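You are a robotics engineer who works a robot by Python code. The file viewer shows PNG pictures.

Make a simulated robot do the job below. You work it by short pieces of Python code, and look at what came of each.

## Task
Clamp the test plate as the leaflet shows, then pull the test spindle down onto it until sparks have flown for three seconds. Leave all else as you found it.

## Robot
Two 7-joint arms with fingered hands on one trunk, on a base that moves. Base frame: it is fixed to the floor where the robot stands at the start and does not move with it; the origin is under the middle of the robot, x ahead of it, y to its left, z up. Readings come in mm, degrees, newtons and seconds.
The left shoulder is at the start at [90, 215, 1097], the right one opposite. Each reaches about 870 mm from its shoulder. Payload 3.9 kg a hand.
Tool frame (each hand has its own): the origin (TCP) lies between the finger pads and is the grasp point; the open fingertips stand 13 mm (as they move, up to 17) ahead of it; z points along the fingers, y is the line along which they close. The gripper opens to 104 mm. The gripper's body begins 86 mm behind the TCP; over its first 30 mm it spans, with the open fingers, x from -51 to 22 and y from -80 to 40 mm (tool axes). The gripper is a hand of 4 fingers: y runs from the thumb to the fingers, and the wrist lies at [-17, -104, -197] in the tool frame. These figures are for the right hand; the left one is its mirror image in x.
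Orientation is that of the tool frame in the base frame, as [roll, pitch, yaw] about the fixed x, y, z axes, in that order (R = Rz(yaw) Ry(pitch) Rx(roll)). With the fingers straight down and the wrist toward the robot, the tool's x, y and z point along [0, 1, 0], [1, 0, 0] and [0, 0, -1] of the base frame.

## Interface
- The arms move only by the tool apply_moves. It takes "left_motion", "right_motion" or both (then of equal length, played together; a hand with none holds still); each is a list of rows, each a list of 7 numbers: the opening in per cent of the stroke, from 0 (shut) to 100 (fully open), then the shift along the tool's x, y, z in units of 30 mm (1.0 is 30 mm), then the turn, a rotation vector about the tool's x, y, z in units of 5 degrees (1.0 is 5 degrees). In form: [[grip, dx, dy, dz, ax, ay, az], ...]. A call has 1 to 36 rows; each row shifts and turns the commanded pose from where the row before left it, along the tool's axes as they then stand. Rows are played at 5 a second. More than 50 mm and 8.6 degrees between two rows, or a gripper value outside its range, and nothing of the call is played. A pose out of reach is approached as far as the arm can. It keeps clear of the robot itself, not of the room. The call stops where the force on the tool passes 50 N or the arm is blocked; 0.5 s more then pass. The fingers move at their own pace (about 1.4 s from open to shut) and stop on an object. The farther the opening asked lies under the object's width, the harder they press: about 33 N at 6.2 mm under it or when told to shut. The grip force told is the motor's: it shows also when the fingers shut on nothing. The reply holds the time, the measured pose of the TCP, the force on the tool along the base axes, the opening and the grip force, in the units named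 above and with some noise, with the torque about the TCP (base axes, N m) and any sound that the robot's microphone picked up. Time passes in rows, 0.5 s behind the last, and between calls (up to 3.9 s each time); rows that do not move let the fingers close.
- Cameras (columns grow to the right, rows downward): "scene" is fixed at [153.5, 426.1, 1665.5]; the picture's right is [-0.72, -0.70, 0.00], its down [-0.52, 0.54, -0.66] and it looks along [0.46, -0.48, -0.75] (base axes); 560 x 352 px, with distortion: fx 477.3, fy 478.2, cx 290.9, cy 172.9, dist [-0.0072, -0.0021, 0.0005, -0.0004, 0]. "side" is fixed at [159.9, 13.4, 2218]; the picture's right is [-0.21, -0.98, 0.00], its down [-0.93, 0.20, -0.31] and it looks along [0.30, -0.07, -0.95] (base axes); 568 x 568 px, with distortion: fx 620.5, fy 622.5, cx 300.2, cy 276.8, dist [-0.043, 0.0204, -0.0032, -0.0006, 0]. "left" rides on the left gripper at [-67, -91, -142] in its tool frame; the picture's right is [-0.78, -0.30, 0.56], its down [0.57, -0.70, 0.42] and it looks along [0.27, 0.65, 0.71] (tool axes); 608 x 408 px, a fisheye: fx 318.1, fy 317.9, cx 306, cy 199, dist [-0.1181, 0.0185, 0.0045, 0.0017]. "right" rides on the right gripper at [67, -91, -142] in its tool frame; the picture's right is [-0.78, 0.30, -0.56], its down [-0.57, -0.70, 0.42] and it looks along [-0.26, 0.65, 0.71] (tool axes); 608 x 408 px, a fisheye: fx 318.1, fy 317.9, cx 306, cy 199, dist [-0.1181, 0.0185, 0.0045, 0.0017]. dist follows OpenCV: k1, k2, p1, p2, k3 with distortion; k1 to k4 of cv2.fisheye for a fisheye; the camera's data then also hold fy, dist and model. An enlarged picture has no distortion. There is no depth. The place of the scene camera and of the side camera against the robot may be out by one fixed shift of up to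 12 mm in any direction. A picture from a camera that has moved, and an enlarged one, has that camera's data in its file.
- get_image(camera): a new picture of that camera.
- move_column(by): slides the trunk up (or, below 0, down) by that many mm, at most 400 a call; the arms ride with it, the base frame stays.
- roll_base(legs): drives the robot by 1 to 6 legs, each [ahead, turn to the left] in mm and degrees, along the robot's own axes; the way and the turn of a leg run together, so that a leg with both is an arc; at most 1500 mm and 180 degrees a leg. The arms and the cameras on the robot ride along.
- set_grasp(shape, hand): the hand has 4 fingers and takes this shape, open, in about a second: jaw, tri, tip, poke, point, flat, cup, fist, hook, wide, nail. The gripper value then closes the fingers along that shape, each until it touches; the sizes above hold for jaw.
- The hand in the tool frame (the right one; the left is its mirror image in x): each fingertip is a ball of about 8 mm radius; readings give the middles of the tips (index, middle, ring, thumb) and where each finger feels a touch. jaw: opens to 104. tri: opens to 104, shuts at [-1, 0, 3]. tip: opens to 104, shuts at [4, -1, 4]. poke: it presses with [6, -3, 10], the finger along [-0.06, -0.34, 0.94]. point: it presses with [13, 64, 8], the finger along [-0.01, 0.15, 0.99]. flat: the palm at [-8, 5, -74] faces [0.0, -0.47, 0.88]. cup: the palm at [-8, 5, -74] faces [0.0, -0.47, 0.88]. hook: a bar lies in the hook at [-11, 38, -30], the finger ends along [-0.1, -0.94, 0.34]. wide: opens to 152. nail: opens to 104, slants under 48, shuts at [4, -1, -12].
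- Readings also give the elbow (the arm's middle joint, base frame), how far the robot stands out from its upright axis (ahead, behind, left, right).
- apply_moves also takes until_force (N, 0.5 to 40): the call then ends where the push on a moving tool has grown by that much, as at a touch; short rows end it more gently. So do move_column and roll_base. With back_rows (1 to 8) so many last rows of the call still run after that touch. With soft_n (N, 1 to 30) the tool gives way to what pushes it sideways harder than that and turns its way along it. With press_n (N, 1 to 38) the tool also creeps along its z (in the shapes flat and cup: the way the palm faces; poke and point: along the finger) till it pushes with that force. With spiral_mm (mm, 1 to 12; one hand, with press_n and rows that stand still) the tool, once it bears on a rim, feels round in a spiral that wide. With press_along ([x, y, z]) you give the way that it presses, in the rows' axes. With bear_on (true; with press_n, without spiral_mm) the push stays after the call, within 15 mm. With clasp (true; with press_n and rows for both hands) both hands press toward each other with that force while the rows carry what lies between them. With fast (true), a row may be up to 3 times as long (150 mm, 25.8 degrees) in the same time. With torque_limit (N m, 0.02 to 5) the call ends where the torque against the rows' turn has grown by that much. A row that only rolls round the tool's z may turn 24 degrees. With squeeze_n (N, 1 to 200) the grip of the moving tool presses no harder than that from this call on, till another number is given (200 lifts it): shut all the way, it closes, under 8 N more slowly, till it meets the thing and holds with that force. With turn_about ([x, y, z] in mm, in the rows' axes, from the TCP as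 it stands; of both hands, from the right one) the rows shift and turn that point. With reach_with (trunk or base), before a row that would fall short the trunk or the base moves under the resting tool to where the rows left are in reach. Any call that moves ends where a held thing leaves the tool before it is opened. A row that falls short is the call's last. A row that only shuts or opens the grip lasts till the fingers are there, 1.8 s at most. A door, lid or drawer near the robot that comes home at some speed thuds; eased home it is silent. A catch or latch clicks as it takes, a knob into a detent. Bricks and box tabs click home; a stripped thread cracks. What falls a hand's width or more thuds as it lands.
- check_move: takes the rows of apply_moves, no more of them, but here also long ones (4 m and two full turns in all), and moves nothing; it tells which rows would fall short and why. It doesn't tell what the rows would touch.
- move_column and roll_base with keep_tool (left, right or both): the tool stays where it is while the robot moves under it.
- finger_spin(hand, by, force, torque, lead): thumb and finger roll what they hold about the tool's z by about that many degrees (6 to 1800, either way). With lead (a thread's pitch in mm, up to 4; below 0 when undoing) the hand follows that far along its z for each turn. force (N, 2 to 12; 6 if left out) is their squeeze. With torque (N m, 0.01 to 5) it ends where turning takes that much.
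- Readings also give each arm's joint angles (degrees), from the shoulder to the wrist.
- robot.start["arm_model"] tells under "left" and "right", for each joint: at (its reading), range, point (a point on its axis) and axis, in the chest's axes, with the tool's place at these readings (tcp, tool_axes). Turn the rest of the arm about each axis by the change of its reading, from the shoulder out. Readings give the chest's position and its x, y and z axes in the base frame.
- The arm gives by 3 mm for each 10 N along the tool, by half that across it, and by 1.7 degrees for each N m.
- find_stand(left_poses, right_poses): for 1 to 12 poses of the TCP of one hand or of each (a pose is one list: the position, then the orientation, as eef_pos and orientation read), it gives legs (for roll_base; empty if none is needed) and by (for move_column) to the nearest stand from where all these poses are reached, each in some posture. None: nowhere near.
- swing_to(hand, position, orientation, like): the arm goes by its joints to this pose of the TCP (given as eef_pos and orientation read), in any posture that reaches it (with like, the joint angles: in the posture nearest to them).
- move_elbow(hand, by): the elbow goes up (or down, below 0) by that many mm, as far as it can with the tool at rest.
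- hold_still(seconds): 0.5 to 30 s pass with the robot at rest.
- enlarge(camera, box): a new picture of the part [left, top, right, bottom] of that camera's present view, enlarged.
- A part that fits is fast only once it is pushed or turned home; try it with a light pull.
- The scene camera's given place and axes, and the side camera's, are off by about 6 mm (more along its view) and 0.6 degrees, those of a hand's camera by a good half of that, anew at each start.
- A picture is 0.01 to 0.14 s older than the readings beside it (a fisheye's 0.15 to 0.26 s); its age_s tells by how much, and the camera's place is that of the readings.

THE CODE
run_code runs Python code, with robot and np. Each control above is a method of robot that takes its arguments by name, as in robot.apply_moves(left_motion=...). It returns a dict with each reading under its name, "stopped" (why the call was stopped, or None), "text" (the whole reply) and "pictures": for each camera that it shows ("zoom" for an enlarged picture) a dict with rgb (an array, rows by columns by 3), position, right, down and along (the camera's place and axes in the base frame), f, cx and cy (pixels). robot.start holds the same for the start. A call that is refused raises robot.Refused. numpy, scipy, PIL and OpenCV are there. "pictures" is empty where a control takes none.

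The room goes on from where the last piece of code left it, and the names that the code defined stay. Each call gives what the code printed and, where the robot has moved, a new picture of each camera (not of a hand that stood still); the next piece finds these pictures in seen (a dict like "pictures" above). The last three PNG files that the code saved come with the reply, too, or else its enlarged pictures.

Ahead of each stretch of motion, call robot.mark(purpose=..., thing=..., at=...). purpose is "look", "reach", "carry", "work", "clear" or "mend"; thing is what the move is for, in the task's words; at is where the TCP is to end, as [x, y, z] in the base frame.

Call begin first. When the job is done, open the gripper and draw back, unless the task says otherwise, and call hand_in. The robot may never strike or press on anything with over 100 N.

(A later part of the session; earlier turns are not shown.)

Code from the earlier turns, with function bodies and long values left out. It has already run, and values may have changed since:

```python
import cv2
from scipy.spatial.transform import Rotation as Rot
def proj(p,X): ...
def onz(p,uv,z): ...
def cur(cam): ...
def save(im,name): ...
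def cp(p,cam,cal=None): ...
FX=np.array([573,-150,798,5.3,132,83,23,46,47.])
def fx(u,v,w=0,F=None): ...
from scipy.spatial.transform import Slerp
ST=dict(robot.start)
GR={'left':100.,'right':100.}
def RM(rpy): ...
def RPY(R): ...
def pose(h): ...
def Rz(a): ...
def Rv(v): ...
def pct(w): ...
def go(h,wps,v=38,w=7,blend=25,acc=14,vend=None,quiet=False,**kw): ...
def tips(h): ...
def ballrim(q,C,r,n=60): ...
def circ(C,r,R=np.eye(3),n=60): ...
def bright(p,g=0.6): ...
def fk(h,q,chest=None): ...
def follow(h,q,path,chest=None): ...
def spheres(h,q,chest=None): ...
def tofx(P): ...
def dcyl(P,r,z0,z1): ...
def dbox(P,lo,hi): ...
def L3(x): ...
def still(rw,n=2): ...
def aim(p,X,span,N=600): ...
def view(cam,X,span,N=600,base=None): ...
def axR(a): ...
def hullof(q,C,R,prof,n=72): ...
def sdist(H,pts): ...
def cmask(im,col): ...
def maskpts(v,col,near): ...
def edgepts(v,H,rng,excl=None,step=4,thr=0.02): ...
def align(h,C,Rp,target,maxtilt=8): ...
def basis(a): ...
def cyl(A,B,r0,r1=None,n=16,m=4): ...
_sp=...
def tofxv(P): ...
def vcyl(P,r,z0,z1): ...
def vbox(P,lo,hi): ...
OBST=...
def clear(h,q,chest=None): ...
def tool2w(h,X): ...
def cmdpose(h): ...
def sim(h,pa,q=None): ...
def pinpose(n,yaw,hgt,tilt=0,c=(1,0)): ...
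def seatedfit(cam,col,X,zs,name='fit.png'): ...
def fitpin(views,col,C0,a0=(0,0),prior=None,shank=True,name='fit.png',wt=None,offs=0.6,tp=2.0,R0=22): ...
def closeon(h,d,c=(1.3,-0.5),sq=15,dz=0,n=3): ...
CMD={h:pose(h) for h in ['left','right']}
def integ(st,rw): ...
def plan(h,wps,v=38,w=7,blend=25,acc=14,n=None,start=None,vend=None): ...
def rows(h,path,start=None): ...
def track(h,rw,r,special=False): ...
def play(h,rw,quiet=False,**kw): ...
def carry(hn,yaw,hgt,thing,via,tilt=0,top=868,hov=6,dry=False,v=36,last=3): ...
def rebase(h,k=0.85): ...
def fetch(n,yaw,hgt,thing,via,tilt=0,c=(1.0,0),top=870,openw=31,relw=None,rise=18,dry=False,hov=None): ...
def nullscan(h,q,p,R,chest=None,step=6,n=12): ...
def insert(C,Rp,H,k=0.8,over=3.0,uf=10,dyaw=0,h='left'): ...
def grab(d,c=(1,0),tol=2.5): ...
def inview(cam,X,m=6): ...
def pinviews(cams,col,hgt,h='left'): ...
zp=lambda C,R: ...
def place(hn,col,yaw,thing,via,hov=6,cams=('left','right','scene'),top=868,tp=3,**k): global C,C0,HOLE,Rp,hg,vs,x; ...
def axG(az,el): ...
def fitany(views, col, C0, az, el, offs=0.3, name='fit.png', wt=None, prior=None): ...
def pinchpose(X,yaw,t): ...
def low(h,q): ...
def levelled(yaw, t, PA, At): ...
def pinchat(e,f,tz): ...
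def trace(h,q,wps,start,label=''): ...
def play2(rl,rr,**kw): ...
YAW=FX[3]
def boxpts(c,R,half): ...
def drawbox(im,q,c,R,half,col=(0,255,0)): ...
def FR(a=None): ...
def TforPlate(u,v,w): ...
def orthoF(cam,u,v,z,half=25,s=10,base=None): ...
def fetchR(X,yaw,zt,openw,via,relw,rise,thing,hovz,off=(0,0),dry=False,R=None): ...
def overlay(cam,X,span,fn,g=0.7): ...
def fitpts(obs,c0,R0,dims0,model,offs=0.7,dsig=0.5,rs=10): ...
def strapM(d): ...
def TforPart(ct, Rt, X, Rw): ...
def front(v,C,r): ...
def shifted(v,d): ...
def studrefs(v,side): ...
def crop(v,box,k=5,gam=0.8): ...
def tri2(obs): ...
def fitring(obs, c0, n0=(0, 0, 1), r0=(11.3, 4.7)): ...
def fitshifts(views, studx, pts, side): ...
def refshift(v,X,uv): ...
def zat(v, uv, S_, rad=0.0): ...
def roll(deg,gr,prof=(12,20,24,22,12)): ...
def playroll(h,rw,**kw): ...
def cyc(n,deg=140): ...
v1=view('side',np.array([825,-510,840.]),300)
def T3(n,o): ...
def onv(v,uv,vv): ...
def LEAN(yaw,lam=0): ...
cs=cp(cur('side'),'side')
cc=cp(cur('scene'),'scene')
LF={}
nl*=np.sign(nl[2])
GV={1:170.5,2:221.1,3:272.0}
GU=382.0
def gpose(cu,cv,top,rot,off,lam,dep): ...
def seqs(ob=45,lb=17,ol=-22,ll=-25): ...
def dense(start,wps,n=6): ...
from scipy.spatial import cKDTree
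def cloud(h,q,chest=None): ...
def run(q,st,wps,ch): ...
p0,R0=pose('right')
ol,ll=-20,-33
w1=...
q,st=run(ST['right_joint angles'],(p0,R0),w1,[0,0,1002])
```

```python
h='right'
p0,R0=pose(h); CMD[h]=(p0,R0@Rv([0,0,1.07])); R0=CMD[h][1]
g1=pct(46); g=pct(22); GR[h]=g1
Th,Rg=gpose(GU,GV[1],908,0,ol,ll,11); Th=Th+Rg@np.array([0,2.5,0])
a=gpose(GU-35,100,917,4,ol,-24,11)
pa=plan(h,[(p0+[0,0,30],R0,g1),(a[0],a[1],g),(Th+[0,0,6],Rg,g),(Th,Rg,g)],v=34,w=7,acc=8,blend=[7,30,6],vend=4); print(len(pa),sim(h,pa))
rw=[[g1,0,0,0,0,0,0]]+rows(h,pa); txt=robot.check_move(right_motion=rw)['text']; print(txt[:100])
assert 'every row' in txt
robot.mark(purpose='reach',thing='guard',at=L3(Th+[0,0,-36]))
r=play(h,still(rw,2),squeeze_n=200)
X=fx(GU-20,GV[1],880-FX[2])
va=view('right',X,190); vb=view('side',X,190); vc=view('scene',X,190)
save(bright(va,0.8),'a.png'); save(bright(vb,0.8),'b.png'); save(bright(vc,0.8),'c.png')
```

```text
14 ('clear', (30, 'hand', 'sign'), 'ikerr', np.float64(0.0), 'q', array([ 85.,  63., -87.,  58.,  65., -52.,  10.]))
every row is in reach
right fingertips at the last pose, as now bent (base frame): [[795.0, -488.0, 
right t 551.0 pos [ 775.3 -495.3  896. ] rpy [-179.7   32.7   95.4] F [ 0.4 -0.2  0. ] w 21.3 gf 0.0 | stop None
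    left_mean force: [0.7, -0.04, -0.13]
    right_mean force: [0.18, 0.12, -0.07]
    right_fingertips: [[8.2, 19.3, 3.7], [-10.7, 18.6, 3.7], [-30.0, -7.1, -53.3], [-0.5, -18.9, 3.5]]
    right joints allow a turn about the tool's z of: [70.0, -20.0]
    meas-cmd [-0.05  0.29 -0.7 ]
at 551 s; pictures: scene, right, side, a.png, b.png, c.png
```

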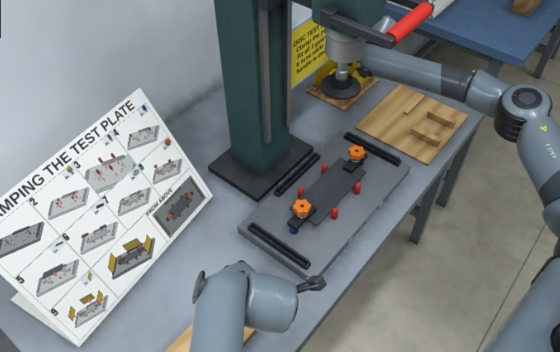

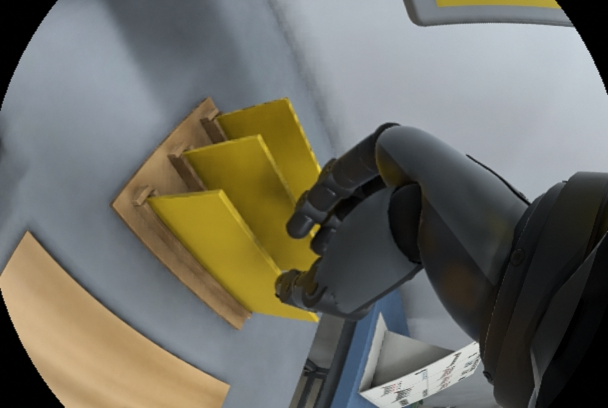

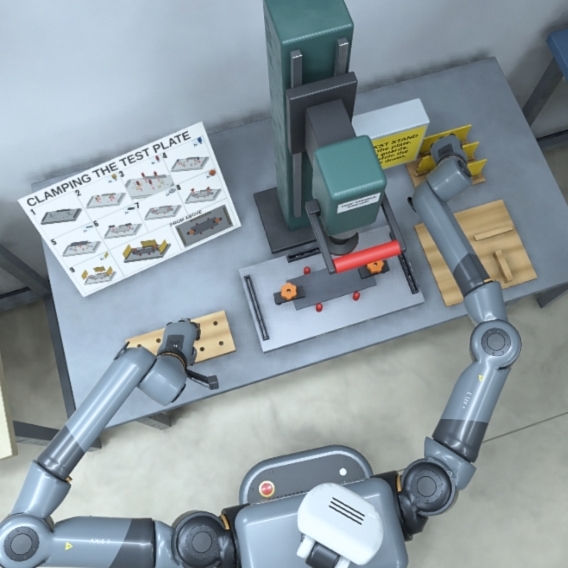

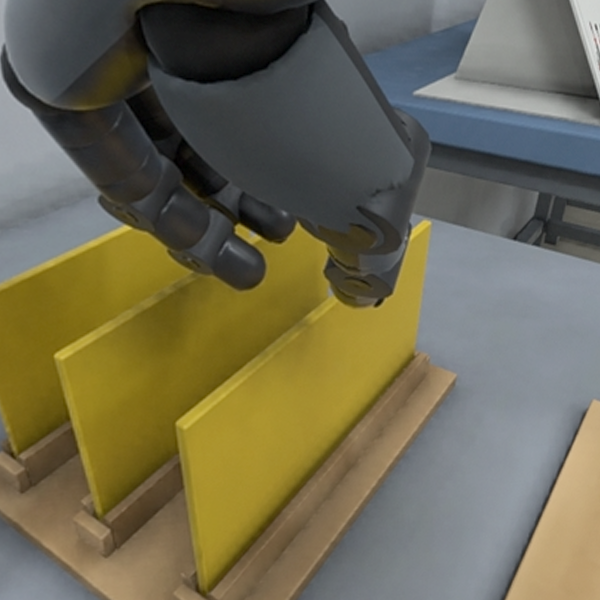

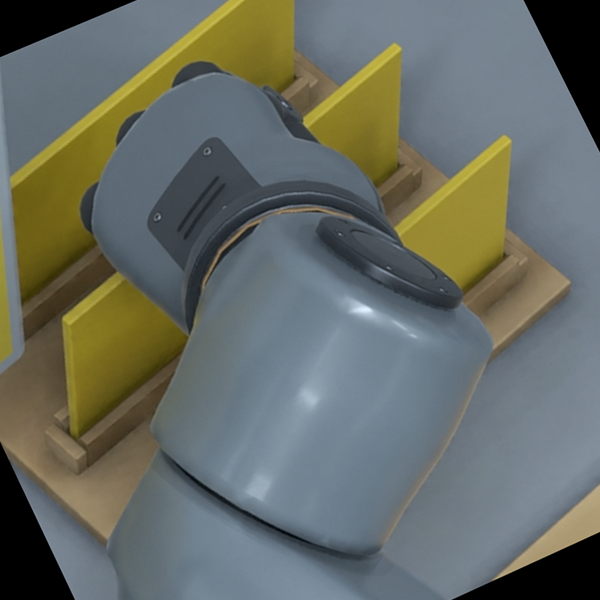

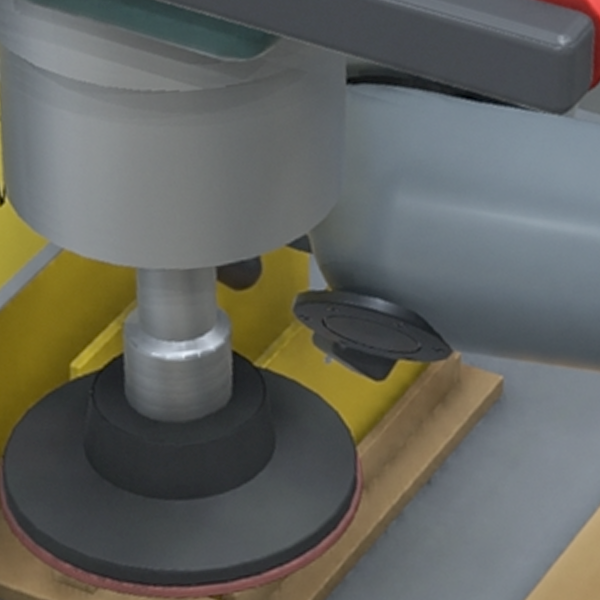

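```python
p,R=pose(h)
A,e1=tri2([(va,(181,425)),(v1,(261,420))]); B,e2=tri2([(va,(427,222)),(v1,(481,242))]); print(tofx(A),e1,tofx(B),e2,np.linalg.norm(A-B))
A2,e1=tri2([(va,(59,355)),(v1,(191,352))]); print(tofx(A2),e1)
for X in(A,B,onz(va,(181,425),872),onz(va,(427,222),872)): print(tofx(X),R.T@(X-p)+[-1,2.5,-1])
Ab,e=tri2([(va,(203,592)),(v1,(261,492))]); print('left edge at rail top',tofx(Ab),e)
```

```text
[309.59 172.92 866.45] [0.33, 0.33] [456.27 170.18 870.68] [0.53, 0.53] 146.7653907907139
[308.9  222.79 869.14] [0.88, 0.88]
[309.59 172.92 866.45] [58.72  2.55 -4.23]
[456.27 170.18 870.68] [-66.99  -0.1   71.47]
[305.51 168.61 872.  ] [ 59.16  -1.78 -11.08]
[453.47 168.5  872.  ] [-65.35  -1.79  68.85]
left edge at rail top [317.67 183.33 768.85] [0.48, 0.48]
at 551 s; pictures: none, as the robot has not moved
```

```python
h='right'
rebase(h); p0,R0=CMD[h]; g=GR[h]
T=p0+R0@np.array([0,-0.5,0])+[0,0,-(p[2]-860)]
r=go(h,[(T,R0,g)],v=12,acc=5,until_force=4)
X=pose(h)[0]
va=view('right',X,130); save(bright(va,0.8),'a.png')
```

```text
right t 552.9 pos [ 775.5 -496.   860.3] rpy [-179.6   32.7   95.4] F [-0.2  0.9  0.4] w 21.3 gf 0.1 | stop None
    right_fingertips: [[8.2, 19.3, 3.7], [-10.7, 18.6, 3.7], [-30.0, -7.1, -53.3], [-0.5, -18.9, 3.5]]
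    right joints allow a turn about the tool's z of: [70.0, -20.0]
    meas-cmd [ 0.48 -0.43  0.14]
at 553 s; pictures: scene, right, side, a.png
```

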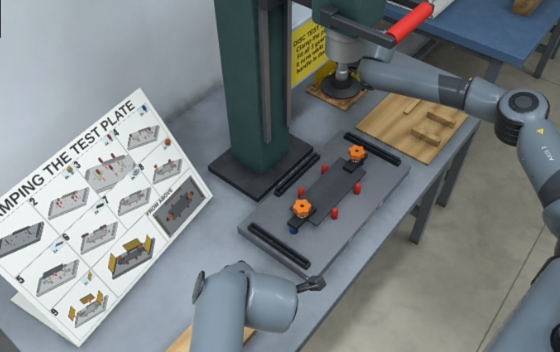

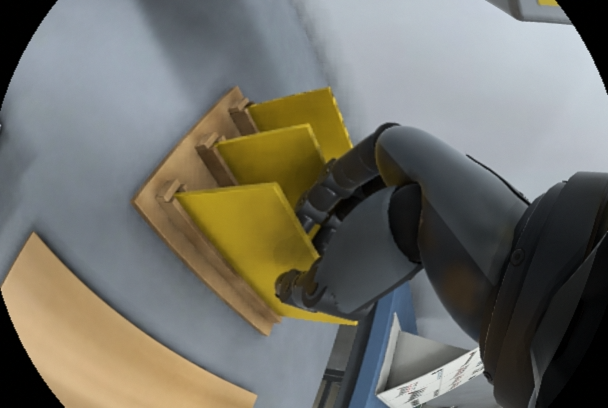

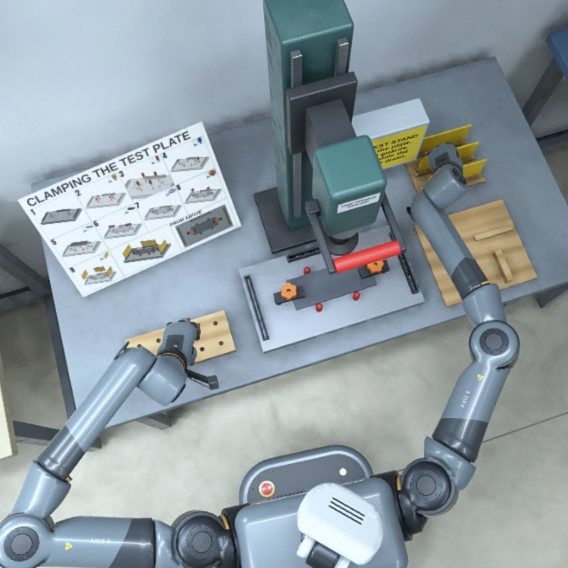

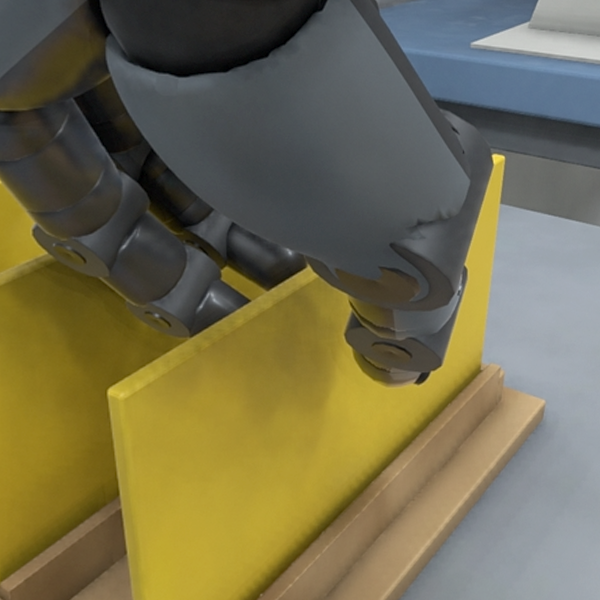

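```python
p,R=pose(h)
for z in(872,870,868):
    A=onz(va,(114,391),z); B=onz(va,(499,155),z); print(z,tofx(A),tofx(B),np.linalg.norm(A-B),(R.T@(A-p)+[-1,2.5,-1])[1],(R.T@(B-p)+[-1,2.5,-1])[1])
A,e1=tri2([(va,(114,391)),(v1,(261,420))]); B,e2=tri2([(va,(499,155)),(v1,(481,242))]); print(tofx(A),e1,tofx(B),e2)
print([tofx(t) for t in tips(h)])
im=bright(va,0.8)
for t in np.array(ST['right_fingertips'])[[0,1,3]]:
    Xb=p+R@(t+[1,-2.5,1]); uv=proj(va,ballrim(va,Xb,7.5,24)); cv2.polylines(im,[uv.astype(np.int32)],True,(255,0,0),1)
save(im,'a.png')
```

```text
872 [302.41 165.84 872.  ] [446.33 165.69 872.  ] 143.91379773911072 -4.916821754155051 -4.8410240327927925
870 [304.4  168.22 870.  ] [452.16 168.06 870.  ] 147.76285082828772 -2.5239657205423365 -2.4461407477410386
868 [306.39 170.6  868.  ] [458.   170.44 868.  ] 151.61190391746467 -0.13110968692951452 -0.051257462689285216
[309.85 173.72 865.05] [0.66, 0.66] [457.5  171.   868.28] [0.73, 0.73]
[array([357.43, 192.36, 852.64]), array([373.33, 191.69, 862.86]), array([358.74, 166.36, 921.4 ]), array([364.58, 154.18, 857.74])]
at 553 s; pictures: a.png
```

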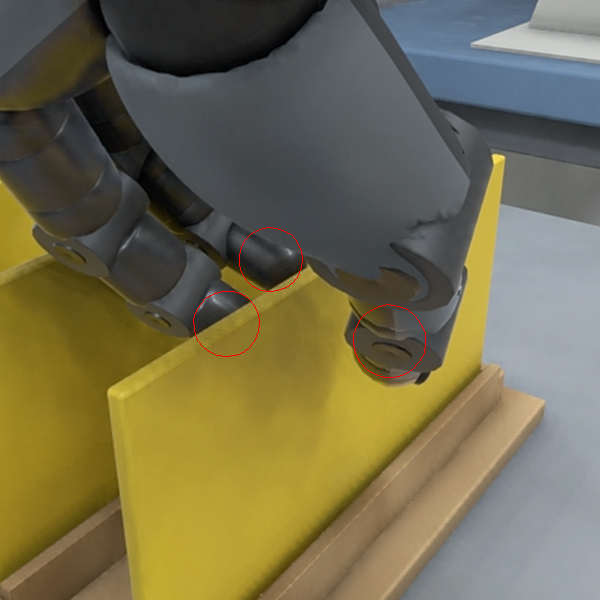

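```python
h='right'
p0,R0=CMD[h]
rw=rows(h,[(p0+[0,0,-3]+R0@np.array([0,-0.7,0]),R0,GR[h])])+[[0,0,0,0,0,0,0]]*2
r=play(h,rw,squeeze_n=25)
va=view('right',pose(h)[0],130); save(bright(va,0.8),'a.png')
```

```text
right t 554.6 pos [ 775.4 -495.6  857.3] rpy [-179.6   32.7   95.4] F [0.  0.8 0.6] w 0.4 gf 25.0 | stop None
    left_mean force: [0.03, -0.21, 0.31]
    right_mean force: [-0.14, 0.16, -0.03]
    right_fingertips: [[8.2, 6.6, 4.8], [-11.1, 6.7, 3.2], [-29.2, -6.9, -57.6], [-0.5, -6.2, 2.2]]
    right_touch: [[6.6, 2.4, 3.8], [-11.2, 1.5, 3.0], -, [-1.2, -2.0, 2.7]]
    right joints allow a turn about the tool's z of: [80.0, -20.0]
    meas-cmd [0.76 0.03 0.09]
at 555 s; pictures: scene, right, side, a.png
```

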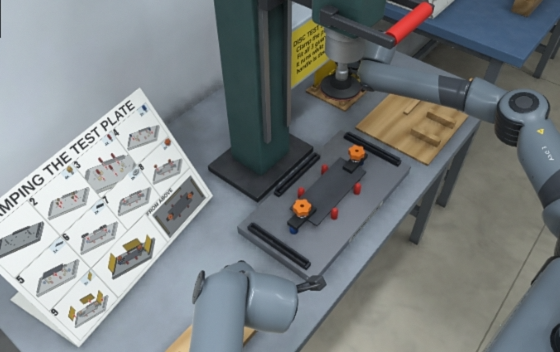

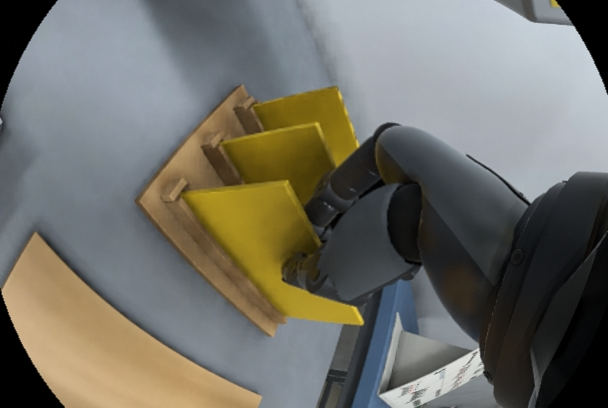

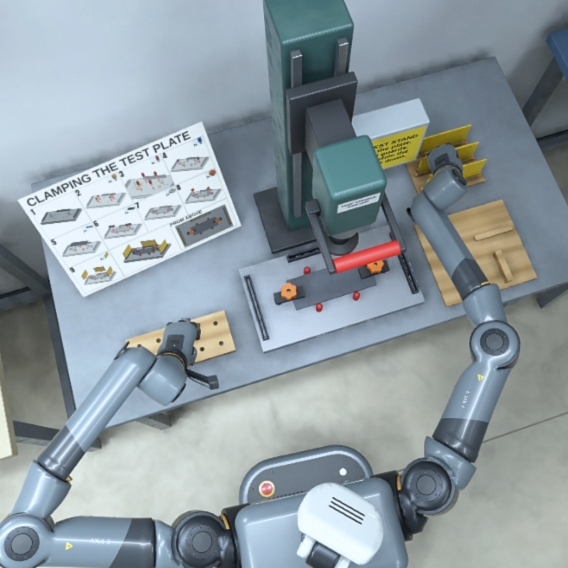

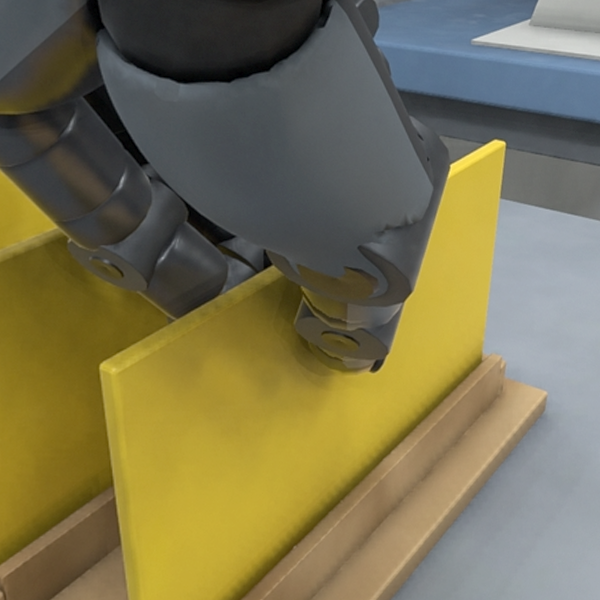

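```python
h='right'
p0,R0=CMD[h]
robot.mark(purpose='carry',thing='guard',at=L3(gpose(-185.7,0,889,90,ol,ll,13)[0]))
r=play(h,still(rows(h,[(p0+[0,0,z],R0,0) for z in(3,8,15,23,30)]),2),until_force=8)
print(r['right_wrist_torque'])
p,R=pose(h); X=p+[0,-15,-28]
va=view('right',X,230); vb=view('side',X,230)
save(bright(va,0.8),'a.png'); save(bright(vb,0.8),'b.png')
```

```text
right t 556.4 pos [ 775.3 -496.3  885.9] rpy [-179.6   32.6   95.4] F [-0.5 -0.8 -1.1] w 0.1 gf 25.3 | stop None
    left_mean force: [-0.15, -0.26, -0.13]
    right_mean force: [0.05, 0.04, -1.32]
    right_fingertips: [[8.2, 6.6, 4.8], [-11.1, 6.7, 3.2], [-29.6, -5.7, -64.2], [-0.5, -6.2, 2.2]]
    right_touch: [[6.4, 1.9, 3.8], [-11.5, 1.8, 3.5], -, [-1.3, -1.9, 2.4]]
    right joints allow a turn about the tool's z of: [70.0, -20.0]
    meas-cmd [ 0.46 -0.47 -0.92]
[0.01, 0.02, 0.01]
at 556 s; pictures: scene, right, side, a.png, b.png
```

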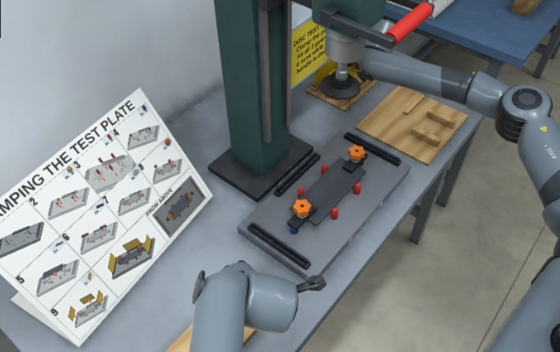

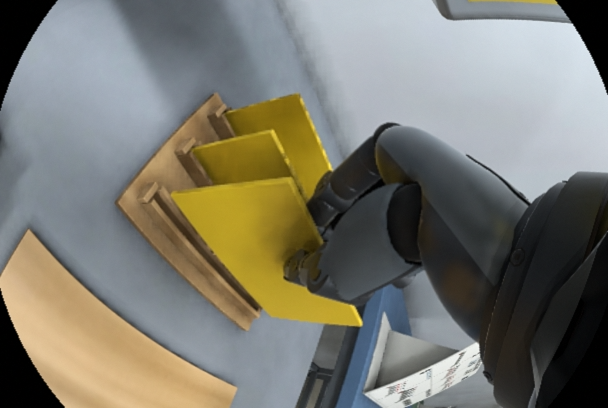

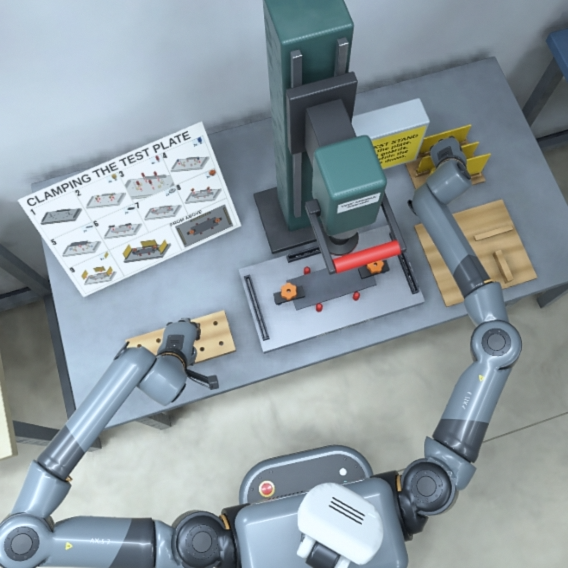

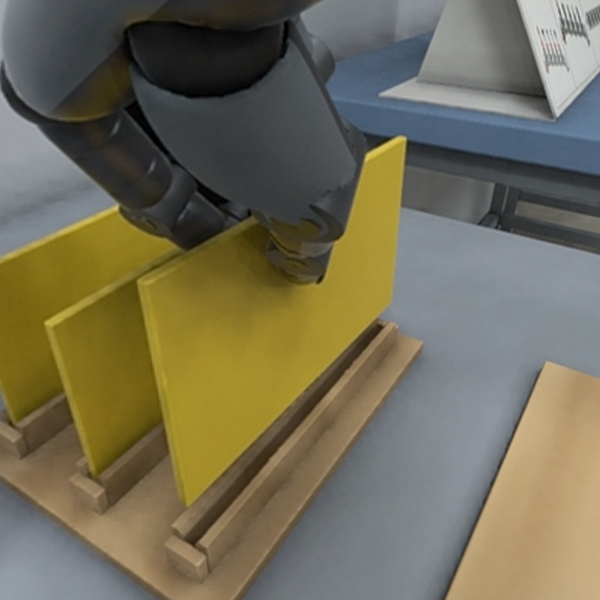

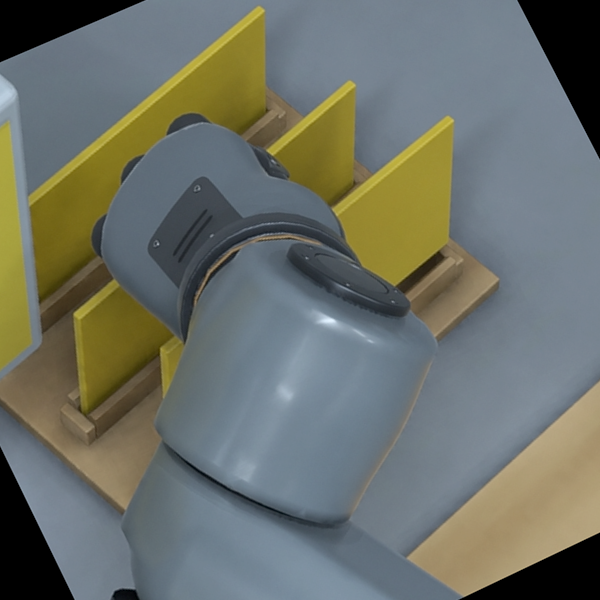

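```python
def guardM(d):
    a,hh,t=d; M={}
    for n,su in(('L',-1),('R',1)):
        for m,z in(('T',0),('B',-hh)):
            for k,s in(('f',-1),('b',1),('m',0)): M[m+n+k]=(su*a,s*t,z)
    return M
obs=[(va,{'TLf':(147,285),'TLb':(138,280),'BLf':(187,507),'TRf':(406,139),'BRf':(391,304)}),
     (vb,{'TRf':(453,121),'TRb':(448,116),'BRf':(448,244),'TLb':(160,347),'TLf':(166,352)})]
c,Rgd,GD=fitpts(obs,fx(GU,GV[1],900-FX[2]),FR(),np.array([75,80,2.]),guardM,offs=1.5,dsig=np.array([0.5,3,0.1]),rs=4)
print(tofx(c)); ct=R.T@(c-p); Rt=R.T@Rgd; print('in tool',ct)
def gp(cu,cv,top,rot): return TforPart(ct,Rt,fx(cu,cv,top-FX[2]),Rz(rot)@FR())
print(gp(-185.7,0,906,90)[0],RPY(gp(-185.7,0,906,90)[1]))
```

```text
cost 11.3 rot [ 0.77  1.31 -1.7 ] dims [74.55 85.22  1.73] offs [ 0.   -0.    0.4  -1.82]
[380.78 170.4  901.41]
in tool [-23.69  -2.54  -3.24]
[534.6   34.37 890.26] [ 178.94   33.5  -173.7 ]
at 556 s; pictures: none, as the robot has not moved
```

```python
h='right'
rebase(h)
W_=[gp(GU-10,100,935,10),gp(240,-5,962,58),gp(110,-30,964,90),gp(-110,-26,964,90),gp(-185.7,-2,948,90),gp(-185.7,0,911,90)]
pa=plan(h,[(a,b,0) for a,b in W_],v=34,w=7,acc=7,blend=[30,30,30,25,14],vend=3); print(len(pa),sim(h,pa))
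Mg=guardM(GD); edge=np.array([[x,0,-GD[1]] for x in np.linspace(-75,75,16)])
def gclear(pa,obst):
    best=(1e9,)
    for P_,R_,_ in pa:
        E=tofxv(P_+R_@ct+edge@(R_@Rt).T)
        for n,(lo,hi) in obst.items():
            d=vbox(E,lo,hi).min()
            if d<best[0]: best=(round(float(d),1),n)
    return best
OB2={'kL':([-125,-20,800],[-86,20,867]),'kR':([86,-20,800],[125,20,867]),'g2':([305,218,780],[458,224,873]),'plate':([-142,-54,800],[142,54,837]),'slotR':([177,-82,800],[194,82,820]),'slotB':([-82,84,800],[82,101,820])}
print(gclear(pa,OB2))
rw=rows(h,pa); txt=robot.check_move(right_motion=rw)['text']; print(txt[:100])
assert 'every row' in txt and sim(h,pa)[1][0]>25 and gclear(pa,OB2)[0]>6
r=play(h,still(rw,2))
X=fx(-185.7,0,850-FX[2])
va=view('right',X,230); vb=view('side',X,230); vc=view('scene',X,230); 
save(bright(va,0.8),'a.png'); save(bright(vb,0.8),'b.png'); save(bright(vc,0.8),'c.png')
```

```text
28 ('clear', (32, 'hand', 'sign'), 'ikerr', np.float64(0.0), 'q', array([ 97.,  66., -86., 127.,  79., -33., -15.]))
(8.4, 'kL')
every row is in reach
right fingertips at the last pose, as now bent (base frame): [[530.0, 41.0, 88
right t 562.7 pos [532.7  34.4 893.5] rpy [ 179.1   33.7 -173.4] F [ 0.1  0.  -1.5] w 0.1 gf 25.2 | stop None
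    left_mean force: [-0.47, -0.14, 0.49]
    right_mean force: [-0.04, 0.06, -1.26]
    right_fingertips: [[8.2, 6.6, 4.8], [-11.1, 6.7, 3.2], [-30.0, -4.4, -64.4], [0.0, -6.6, 2.5]]
    right_touch: [[7.9, 2.5, 4.1], [-11.0, 2.0, 2.7], -, [0.1, -2.3, 2.8]]
    right joints allow a turn about the tool's z of: [120.0, -150.0]
    meas-cmd [-1.33  0.02 -1.23]
at 563 s; pictures: scene, right, side, a.png, b.png, c.png
```

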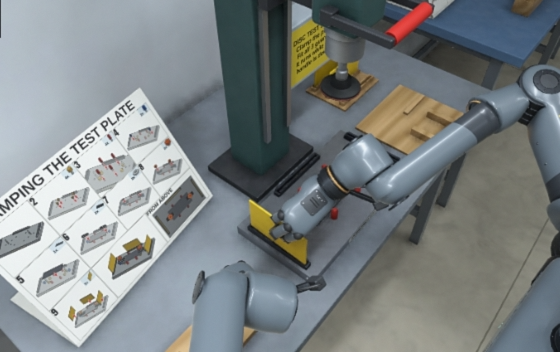

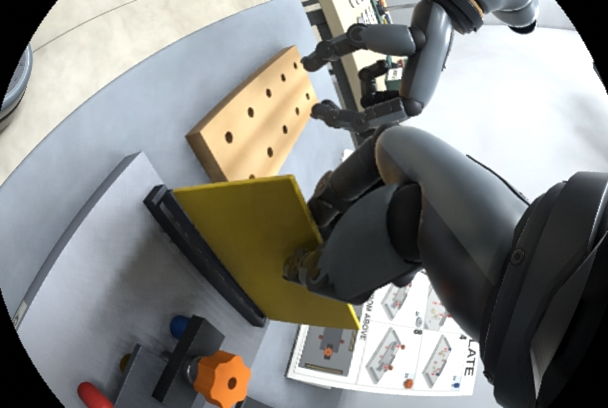

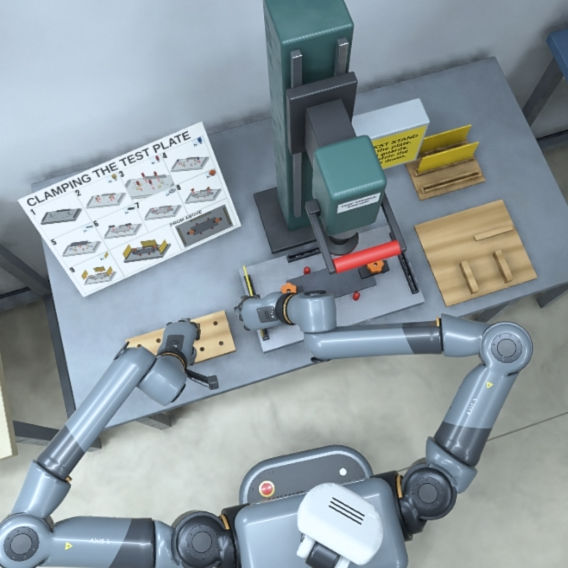

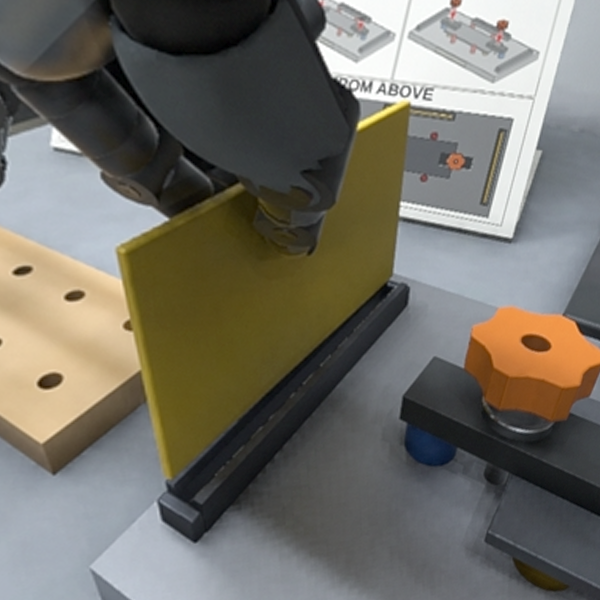

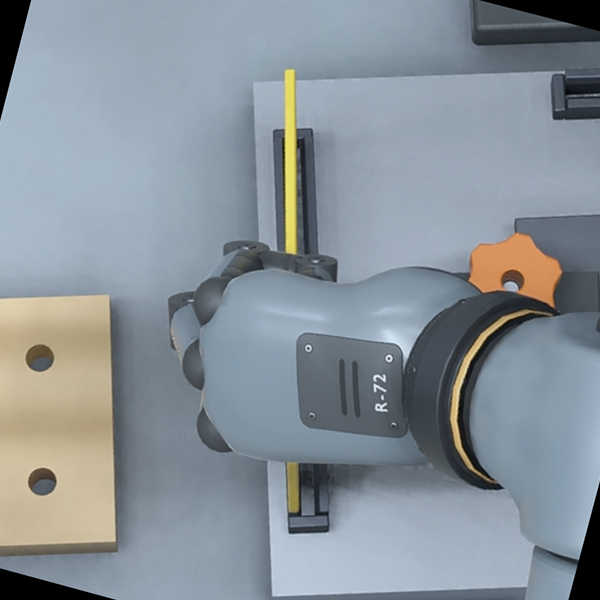

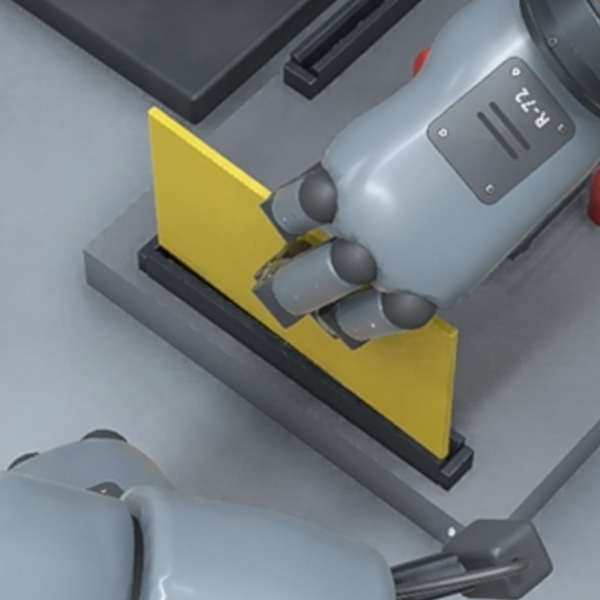

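```python
XN=fx(-187,-75,822-FX[2]); XF=fx(-187,75,822-FX[2])
V={}
for cam in('side','scene','left','right'):
    V[cam,'N']=view(cam,XN,60,N=400); V[cam,'F']=view(cam,XF,60,N=400)
def slotM(c,along):
    # corners of the slot block, in fixture axes -> base
    pts={}
    for n,s in(('N',-1),('F',1)):
        for m,t in(('l',-1),('r',1)):
            for k,(a,w) in {'wall':(76.5,15),'end':(80.5,0),'endtop':(80.5,12)}.items():
                pts[n+m+k]=fx(c[0]+t*7.8,c[1]+s*a,w) if along=='v' else fx(c[0]+s*a,c[1]-t*7.8,w)
    return pts
SM=slotM((-185.7,0),'v')
def tile(e):
    ims=[]
    for cam in('side','scene','left','right'):
        v=V[cam,e]; im=bright(v,0.6).copy()
        for k,P_ in SM.items():
            if k[0]==e: cv2.circle(im,tuple(np.round(proj(v,[P_])[0]).astype(int)),2,(255,0,0),-1)
        ims.append(im)
    return np.vstack([np.hstack(ims[:2]),np.hstack(ims[2:])])
save(tile('N'),'a.png'); save(tile('F'),'b.png')
```

```text
at 563 s; pictures: a.png, b.png
```

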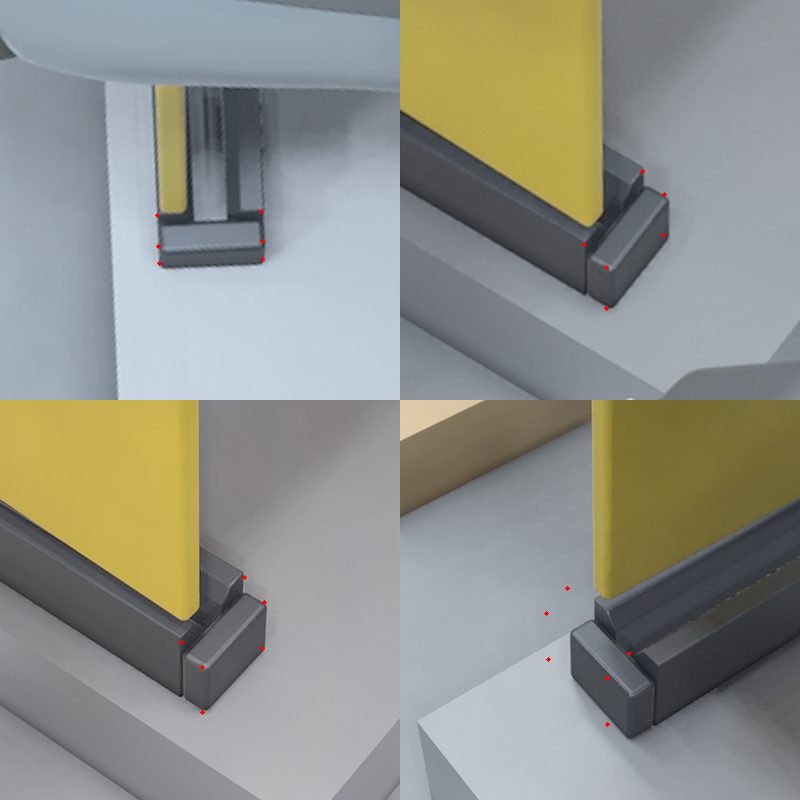

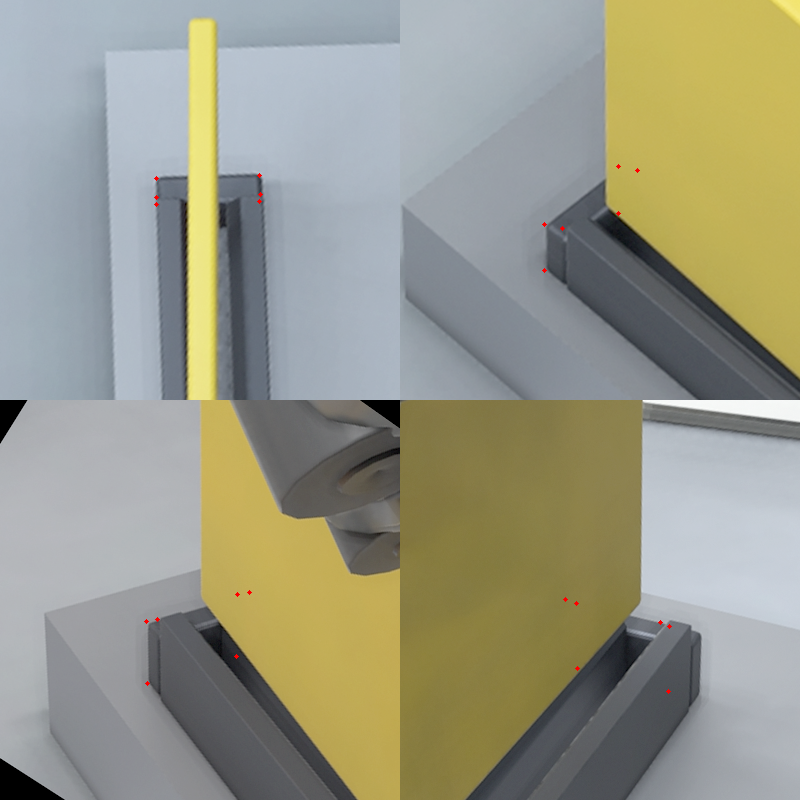

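```python
obs=[(shifted(V['side','N'],(1,0)),{'BLb':(161,212),'BLf':(186,212)}),
(shifted(V['scene','N'],(3,-1)),{'BLb':(190,229),'BLf':(203,216)}),
(shifted(V['left','N'],(1.5,-3)),{'BLb':(185,223),'BLf':(199,213)}),
(shifted(V['right','N'],(27,9)),{'BLf':(210,200),'BLb':(195,192)}),
(shifted(V['side','F'],(1.5,0)),{'TRb':(190,19),'TRf':(216,19)}),
(shifted(V['scene','F'],(2,0)),{'BRb':(207,205)}),
(shifted(V['left','F'],(2,-2)),{'BRb':(202,198)}),
(shifted(V['right','F'],(30,2)),{'BRf':(241,203)}),
(shifted(vc,(1,0)),{'TRb':(149,111),'TLf':(458,330)})]
p,R=pose(h); RG0=Rz(90)@FR()
c,Rgd,GD2=fitpts(obs,p+R@ct,RG0,np.array([74.7,85,1.95]),guardM,offs=0.3,dsig=np.array([0.5,2,0.1]),rs=4)
Mg=guardM(GD2)
for k in('TLm','TRm','BLm','BRm'): print(k,tofx(c+Rgd@np.array(Mg[k])))
print(R.T@(c-p),ct)
```

```text
cost 13.6 rot [-0.43 -0.3  -1.93] dims [74.79 86.04  1.75] offs [-0.    0.    0.    0.07 -0.13  0.05  0.12  0.14 -0.02 -0.01 -0.05 -0.14 -0.07 -0.14  0.08 -0.17 -0.1  -0.08]
TLm [-191.88  -77.06  908.68]
TRm [-186.84   72.43  909.38]
BLm [-191.19  -76.68  822.65]
BRm [-186.15   72.8   823.34]
[-23.28   0.82  -3.13] [-23.69  -2.54  -3.24]
at 563 s; pictures: none, as the robot has not moved
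```

```python
def insert(h,c,Rgd,cu,cv,Rw,hh,zs,uf=5):
    p,R=pose(h); ct=R.T@(c-p); Rt=R.T@Rgd
    rebase(h,0.6); pc,Rc=CMD[h]; out=[]
    for i,zb in enumerate(zs):
        T,R2=TforPart(ct,Rt,fx(cu,cv,zb+hh-FX[2]),Rw)
        out.append((pc+(T-p),Rc@R.T@R2,0))
    return out
pa=insert(h,c,Rgd,-185.7,0,RG0,GD2[1],(823,822,820.5,818.5,816,813,810,807.5,805.8,804.6,803.6,802.6))
pa=[((CMD[h][0]+pa[0][0])/2,Slerp([0,1],Rot.from_matrix([CMD[h][1],pa[0][1]]))(0.5).as_matrix(),0)]+pa
robot.mark(purpose='carry',thing='guard',at=L3(pa[-3][0]))
r=play(h,rows(h,pa),until_force=5)
for cam in('side','scene','left','right'):
    V[cam,'N']=view(cam,XN,60,N=400); V[cam,'F']=view(cam,XF,60,N=400)
save(tile('N'),'a.png'); save(tile('F'),'b.png')
```

```text
right t 565.6 pos [535.9  32.  878.6] rpy [ 178.5   34.  -172.2] F [-1.4 -0.7  0.6] w 0.2 gf 25.6 | stop stopped in row 12 (right hand): the force on the tool changed by as much as was asked; the commanded pose now lies on the row's line, as far along as the tool got
    right_fingertips: [[8.2, 6.6, 4.8], [-11.1, 6.7, 3.2], [-30.0, -4.4, -64.4], [0.0, -6.6, 2.5]]
    right_touch: [[9.1, 2.8, 3.1], [-10.8, 2.7, 3.0], -, [-0.8, -2.4, 1.7]]
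    right joints allow a turn about the tool's z of: [130.0, -150.0]
    stopped in row 12 (right hand): the force on the tool changed by as much as was asked; the commanded pose now lies on the row's line, as far along as the tool got
    meas-cmd [0. 0. 0.]
at 566 s; pictures: scene, right, side, a.png, b.png
```

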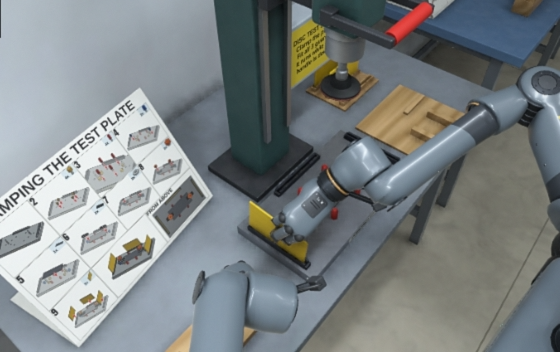

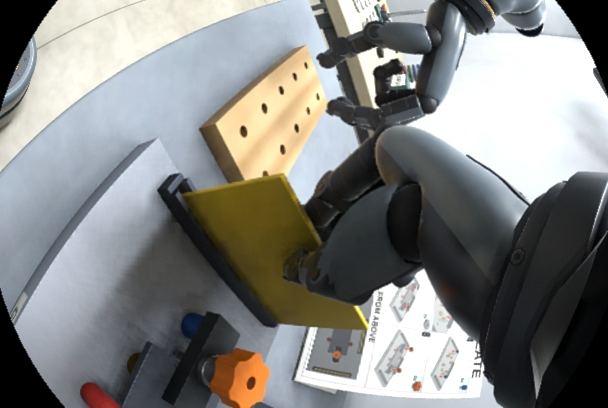

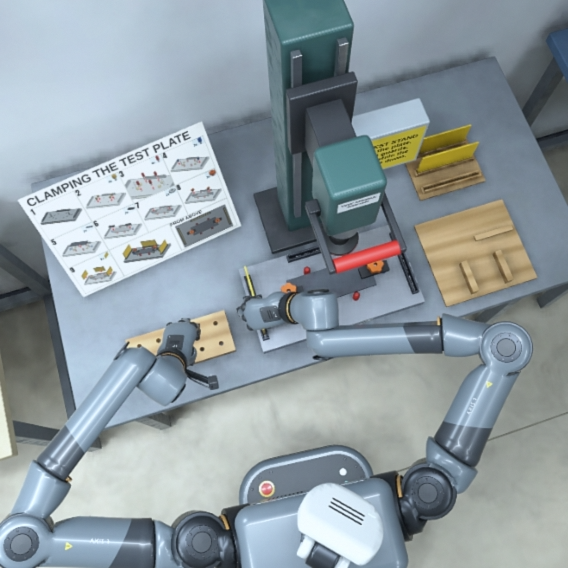

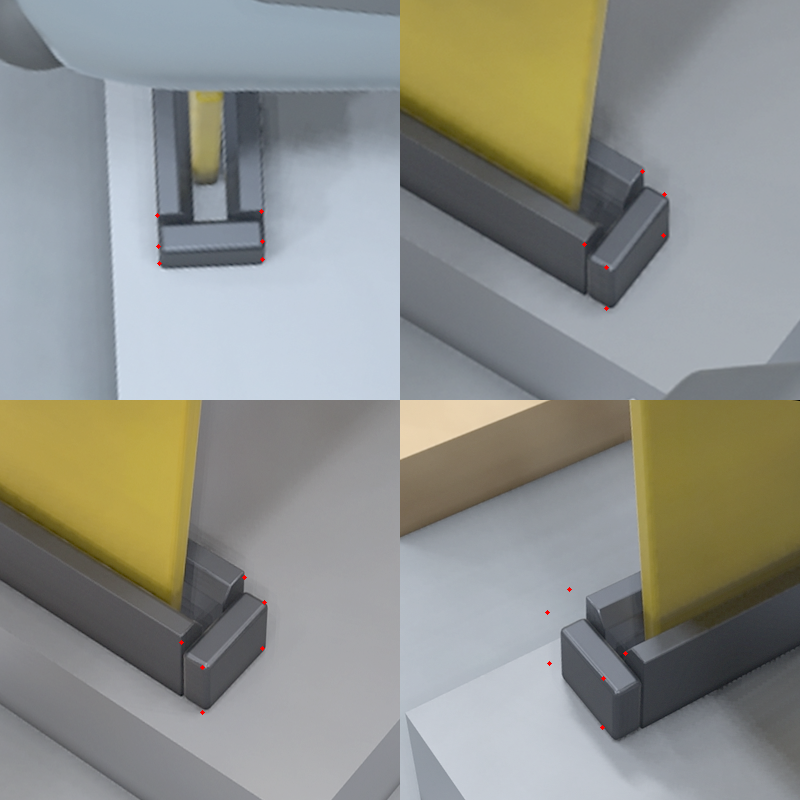

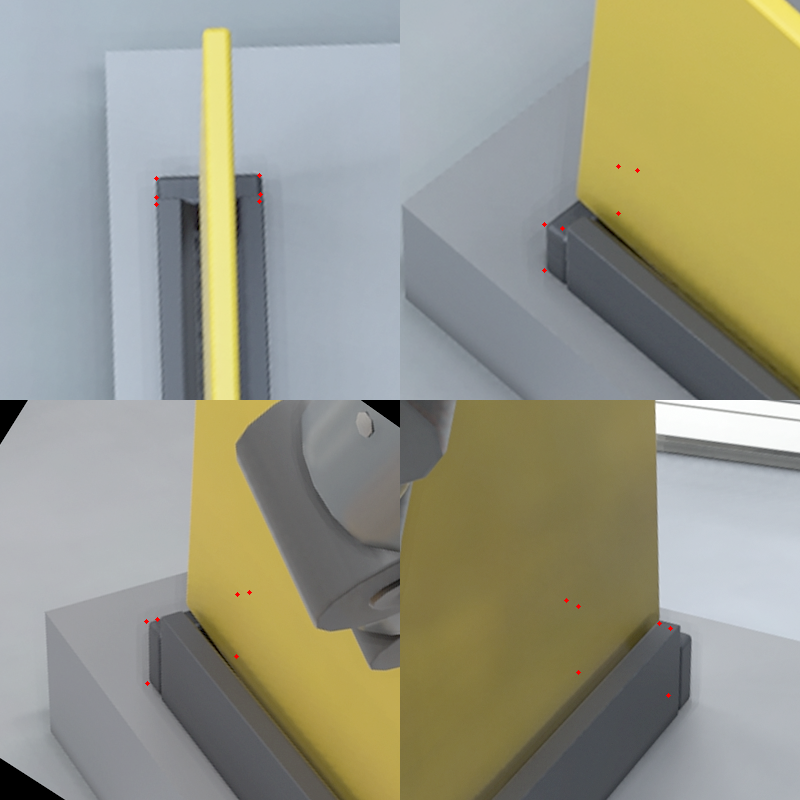

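```python
X=fx(-185.7,0,850-FX[2]); vc=view('scene',X,200); va=view('right',X,200)
save(bright(vc,0.7),'c.png'); save(bright(va,0.7),'a.png')
save(np.hstack([crop(V['scene','F'],(130,150,250,270),5,0.6),crop(V['left','F'],(130,160,250,280),5,0.6)]),'b.png')
```

```text
at 566 s; pictures: c.png, a.png, b.png
```

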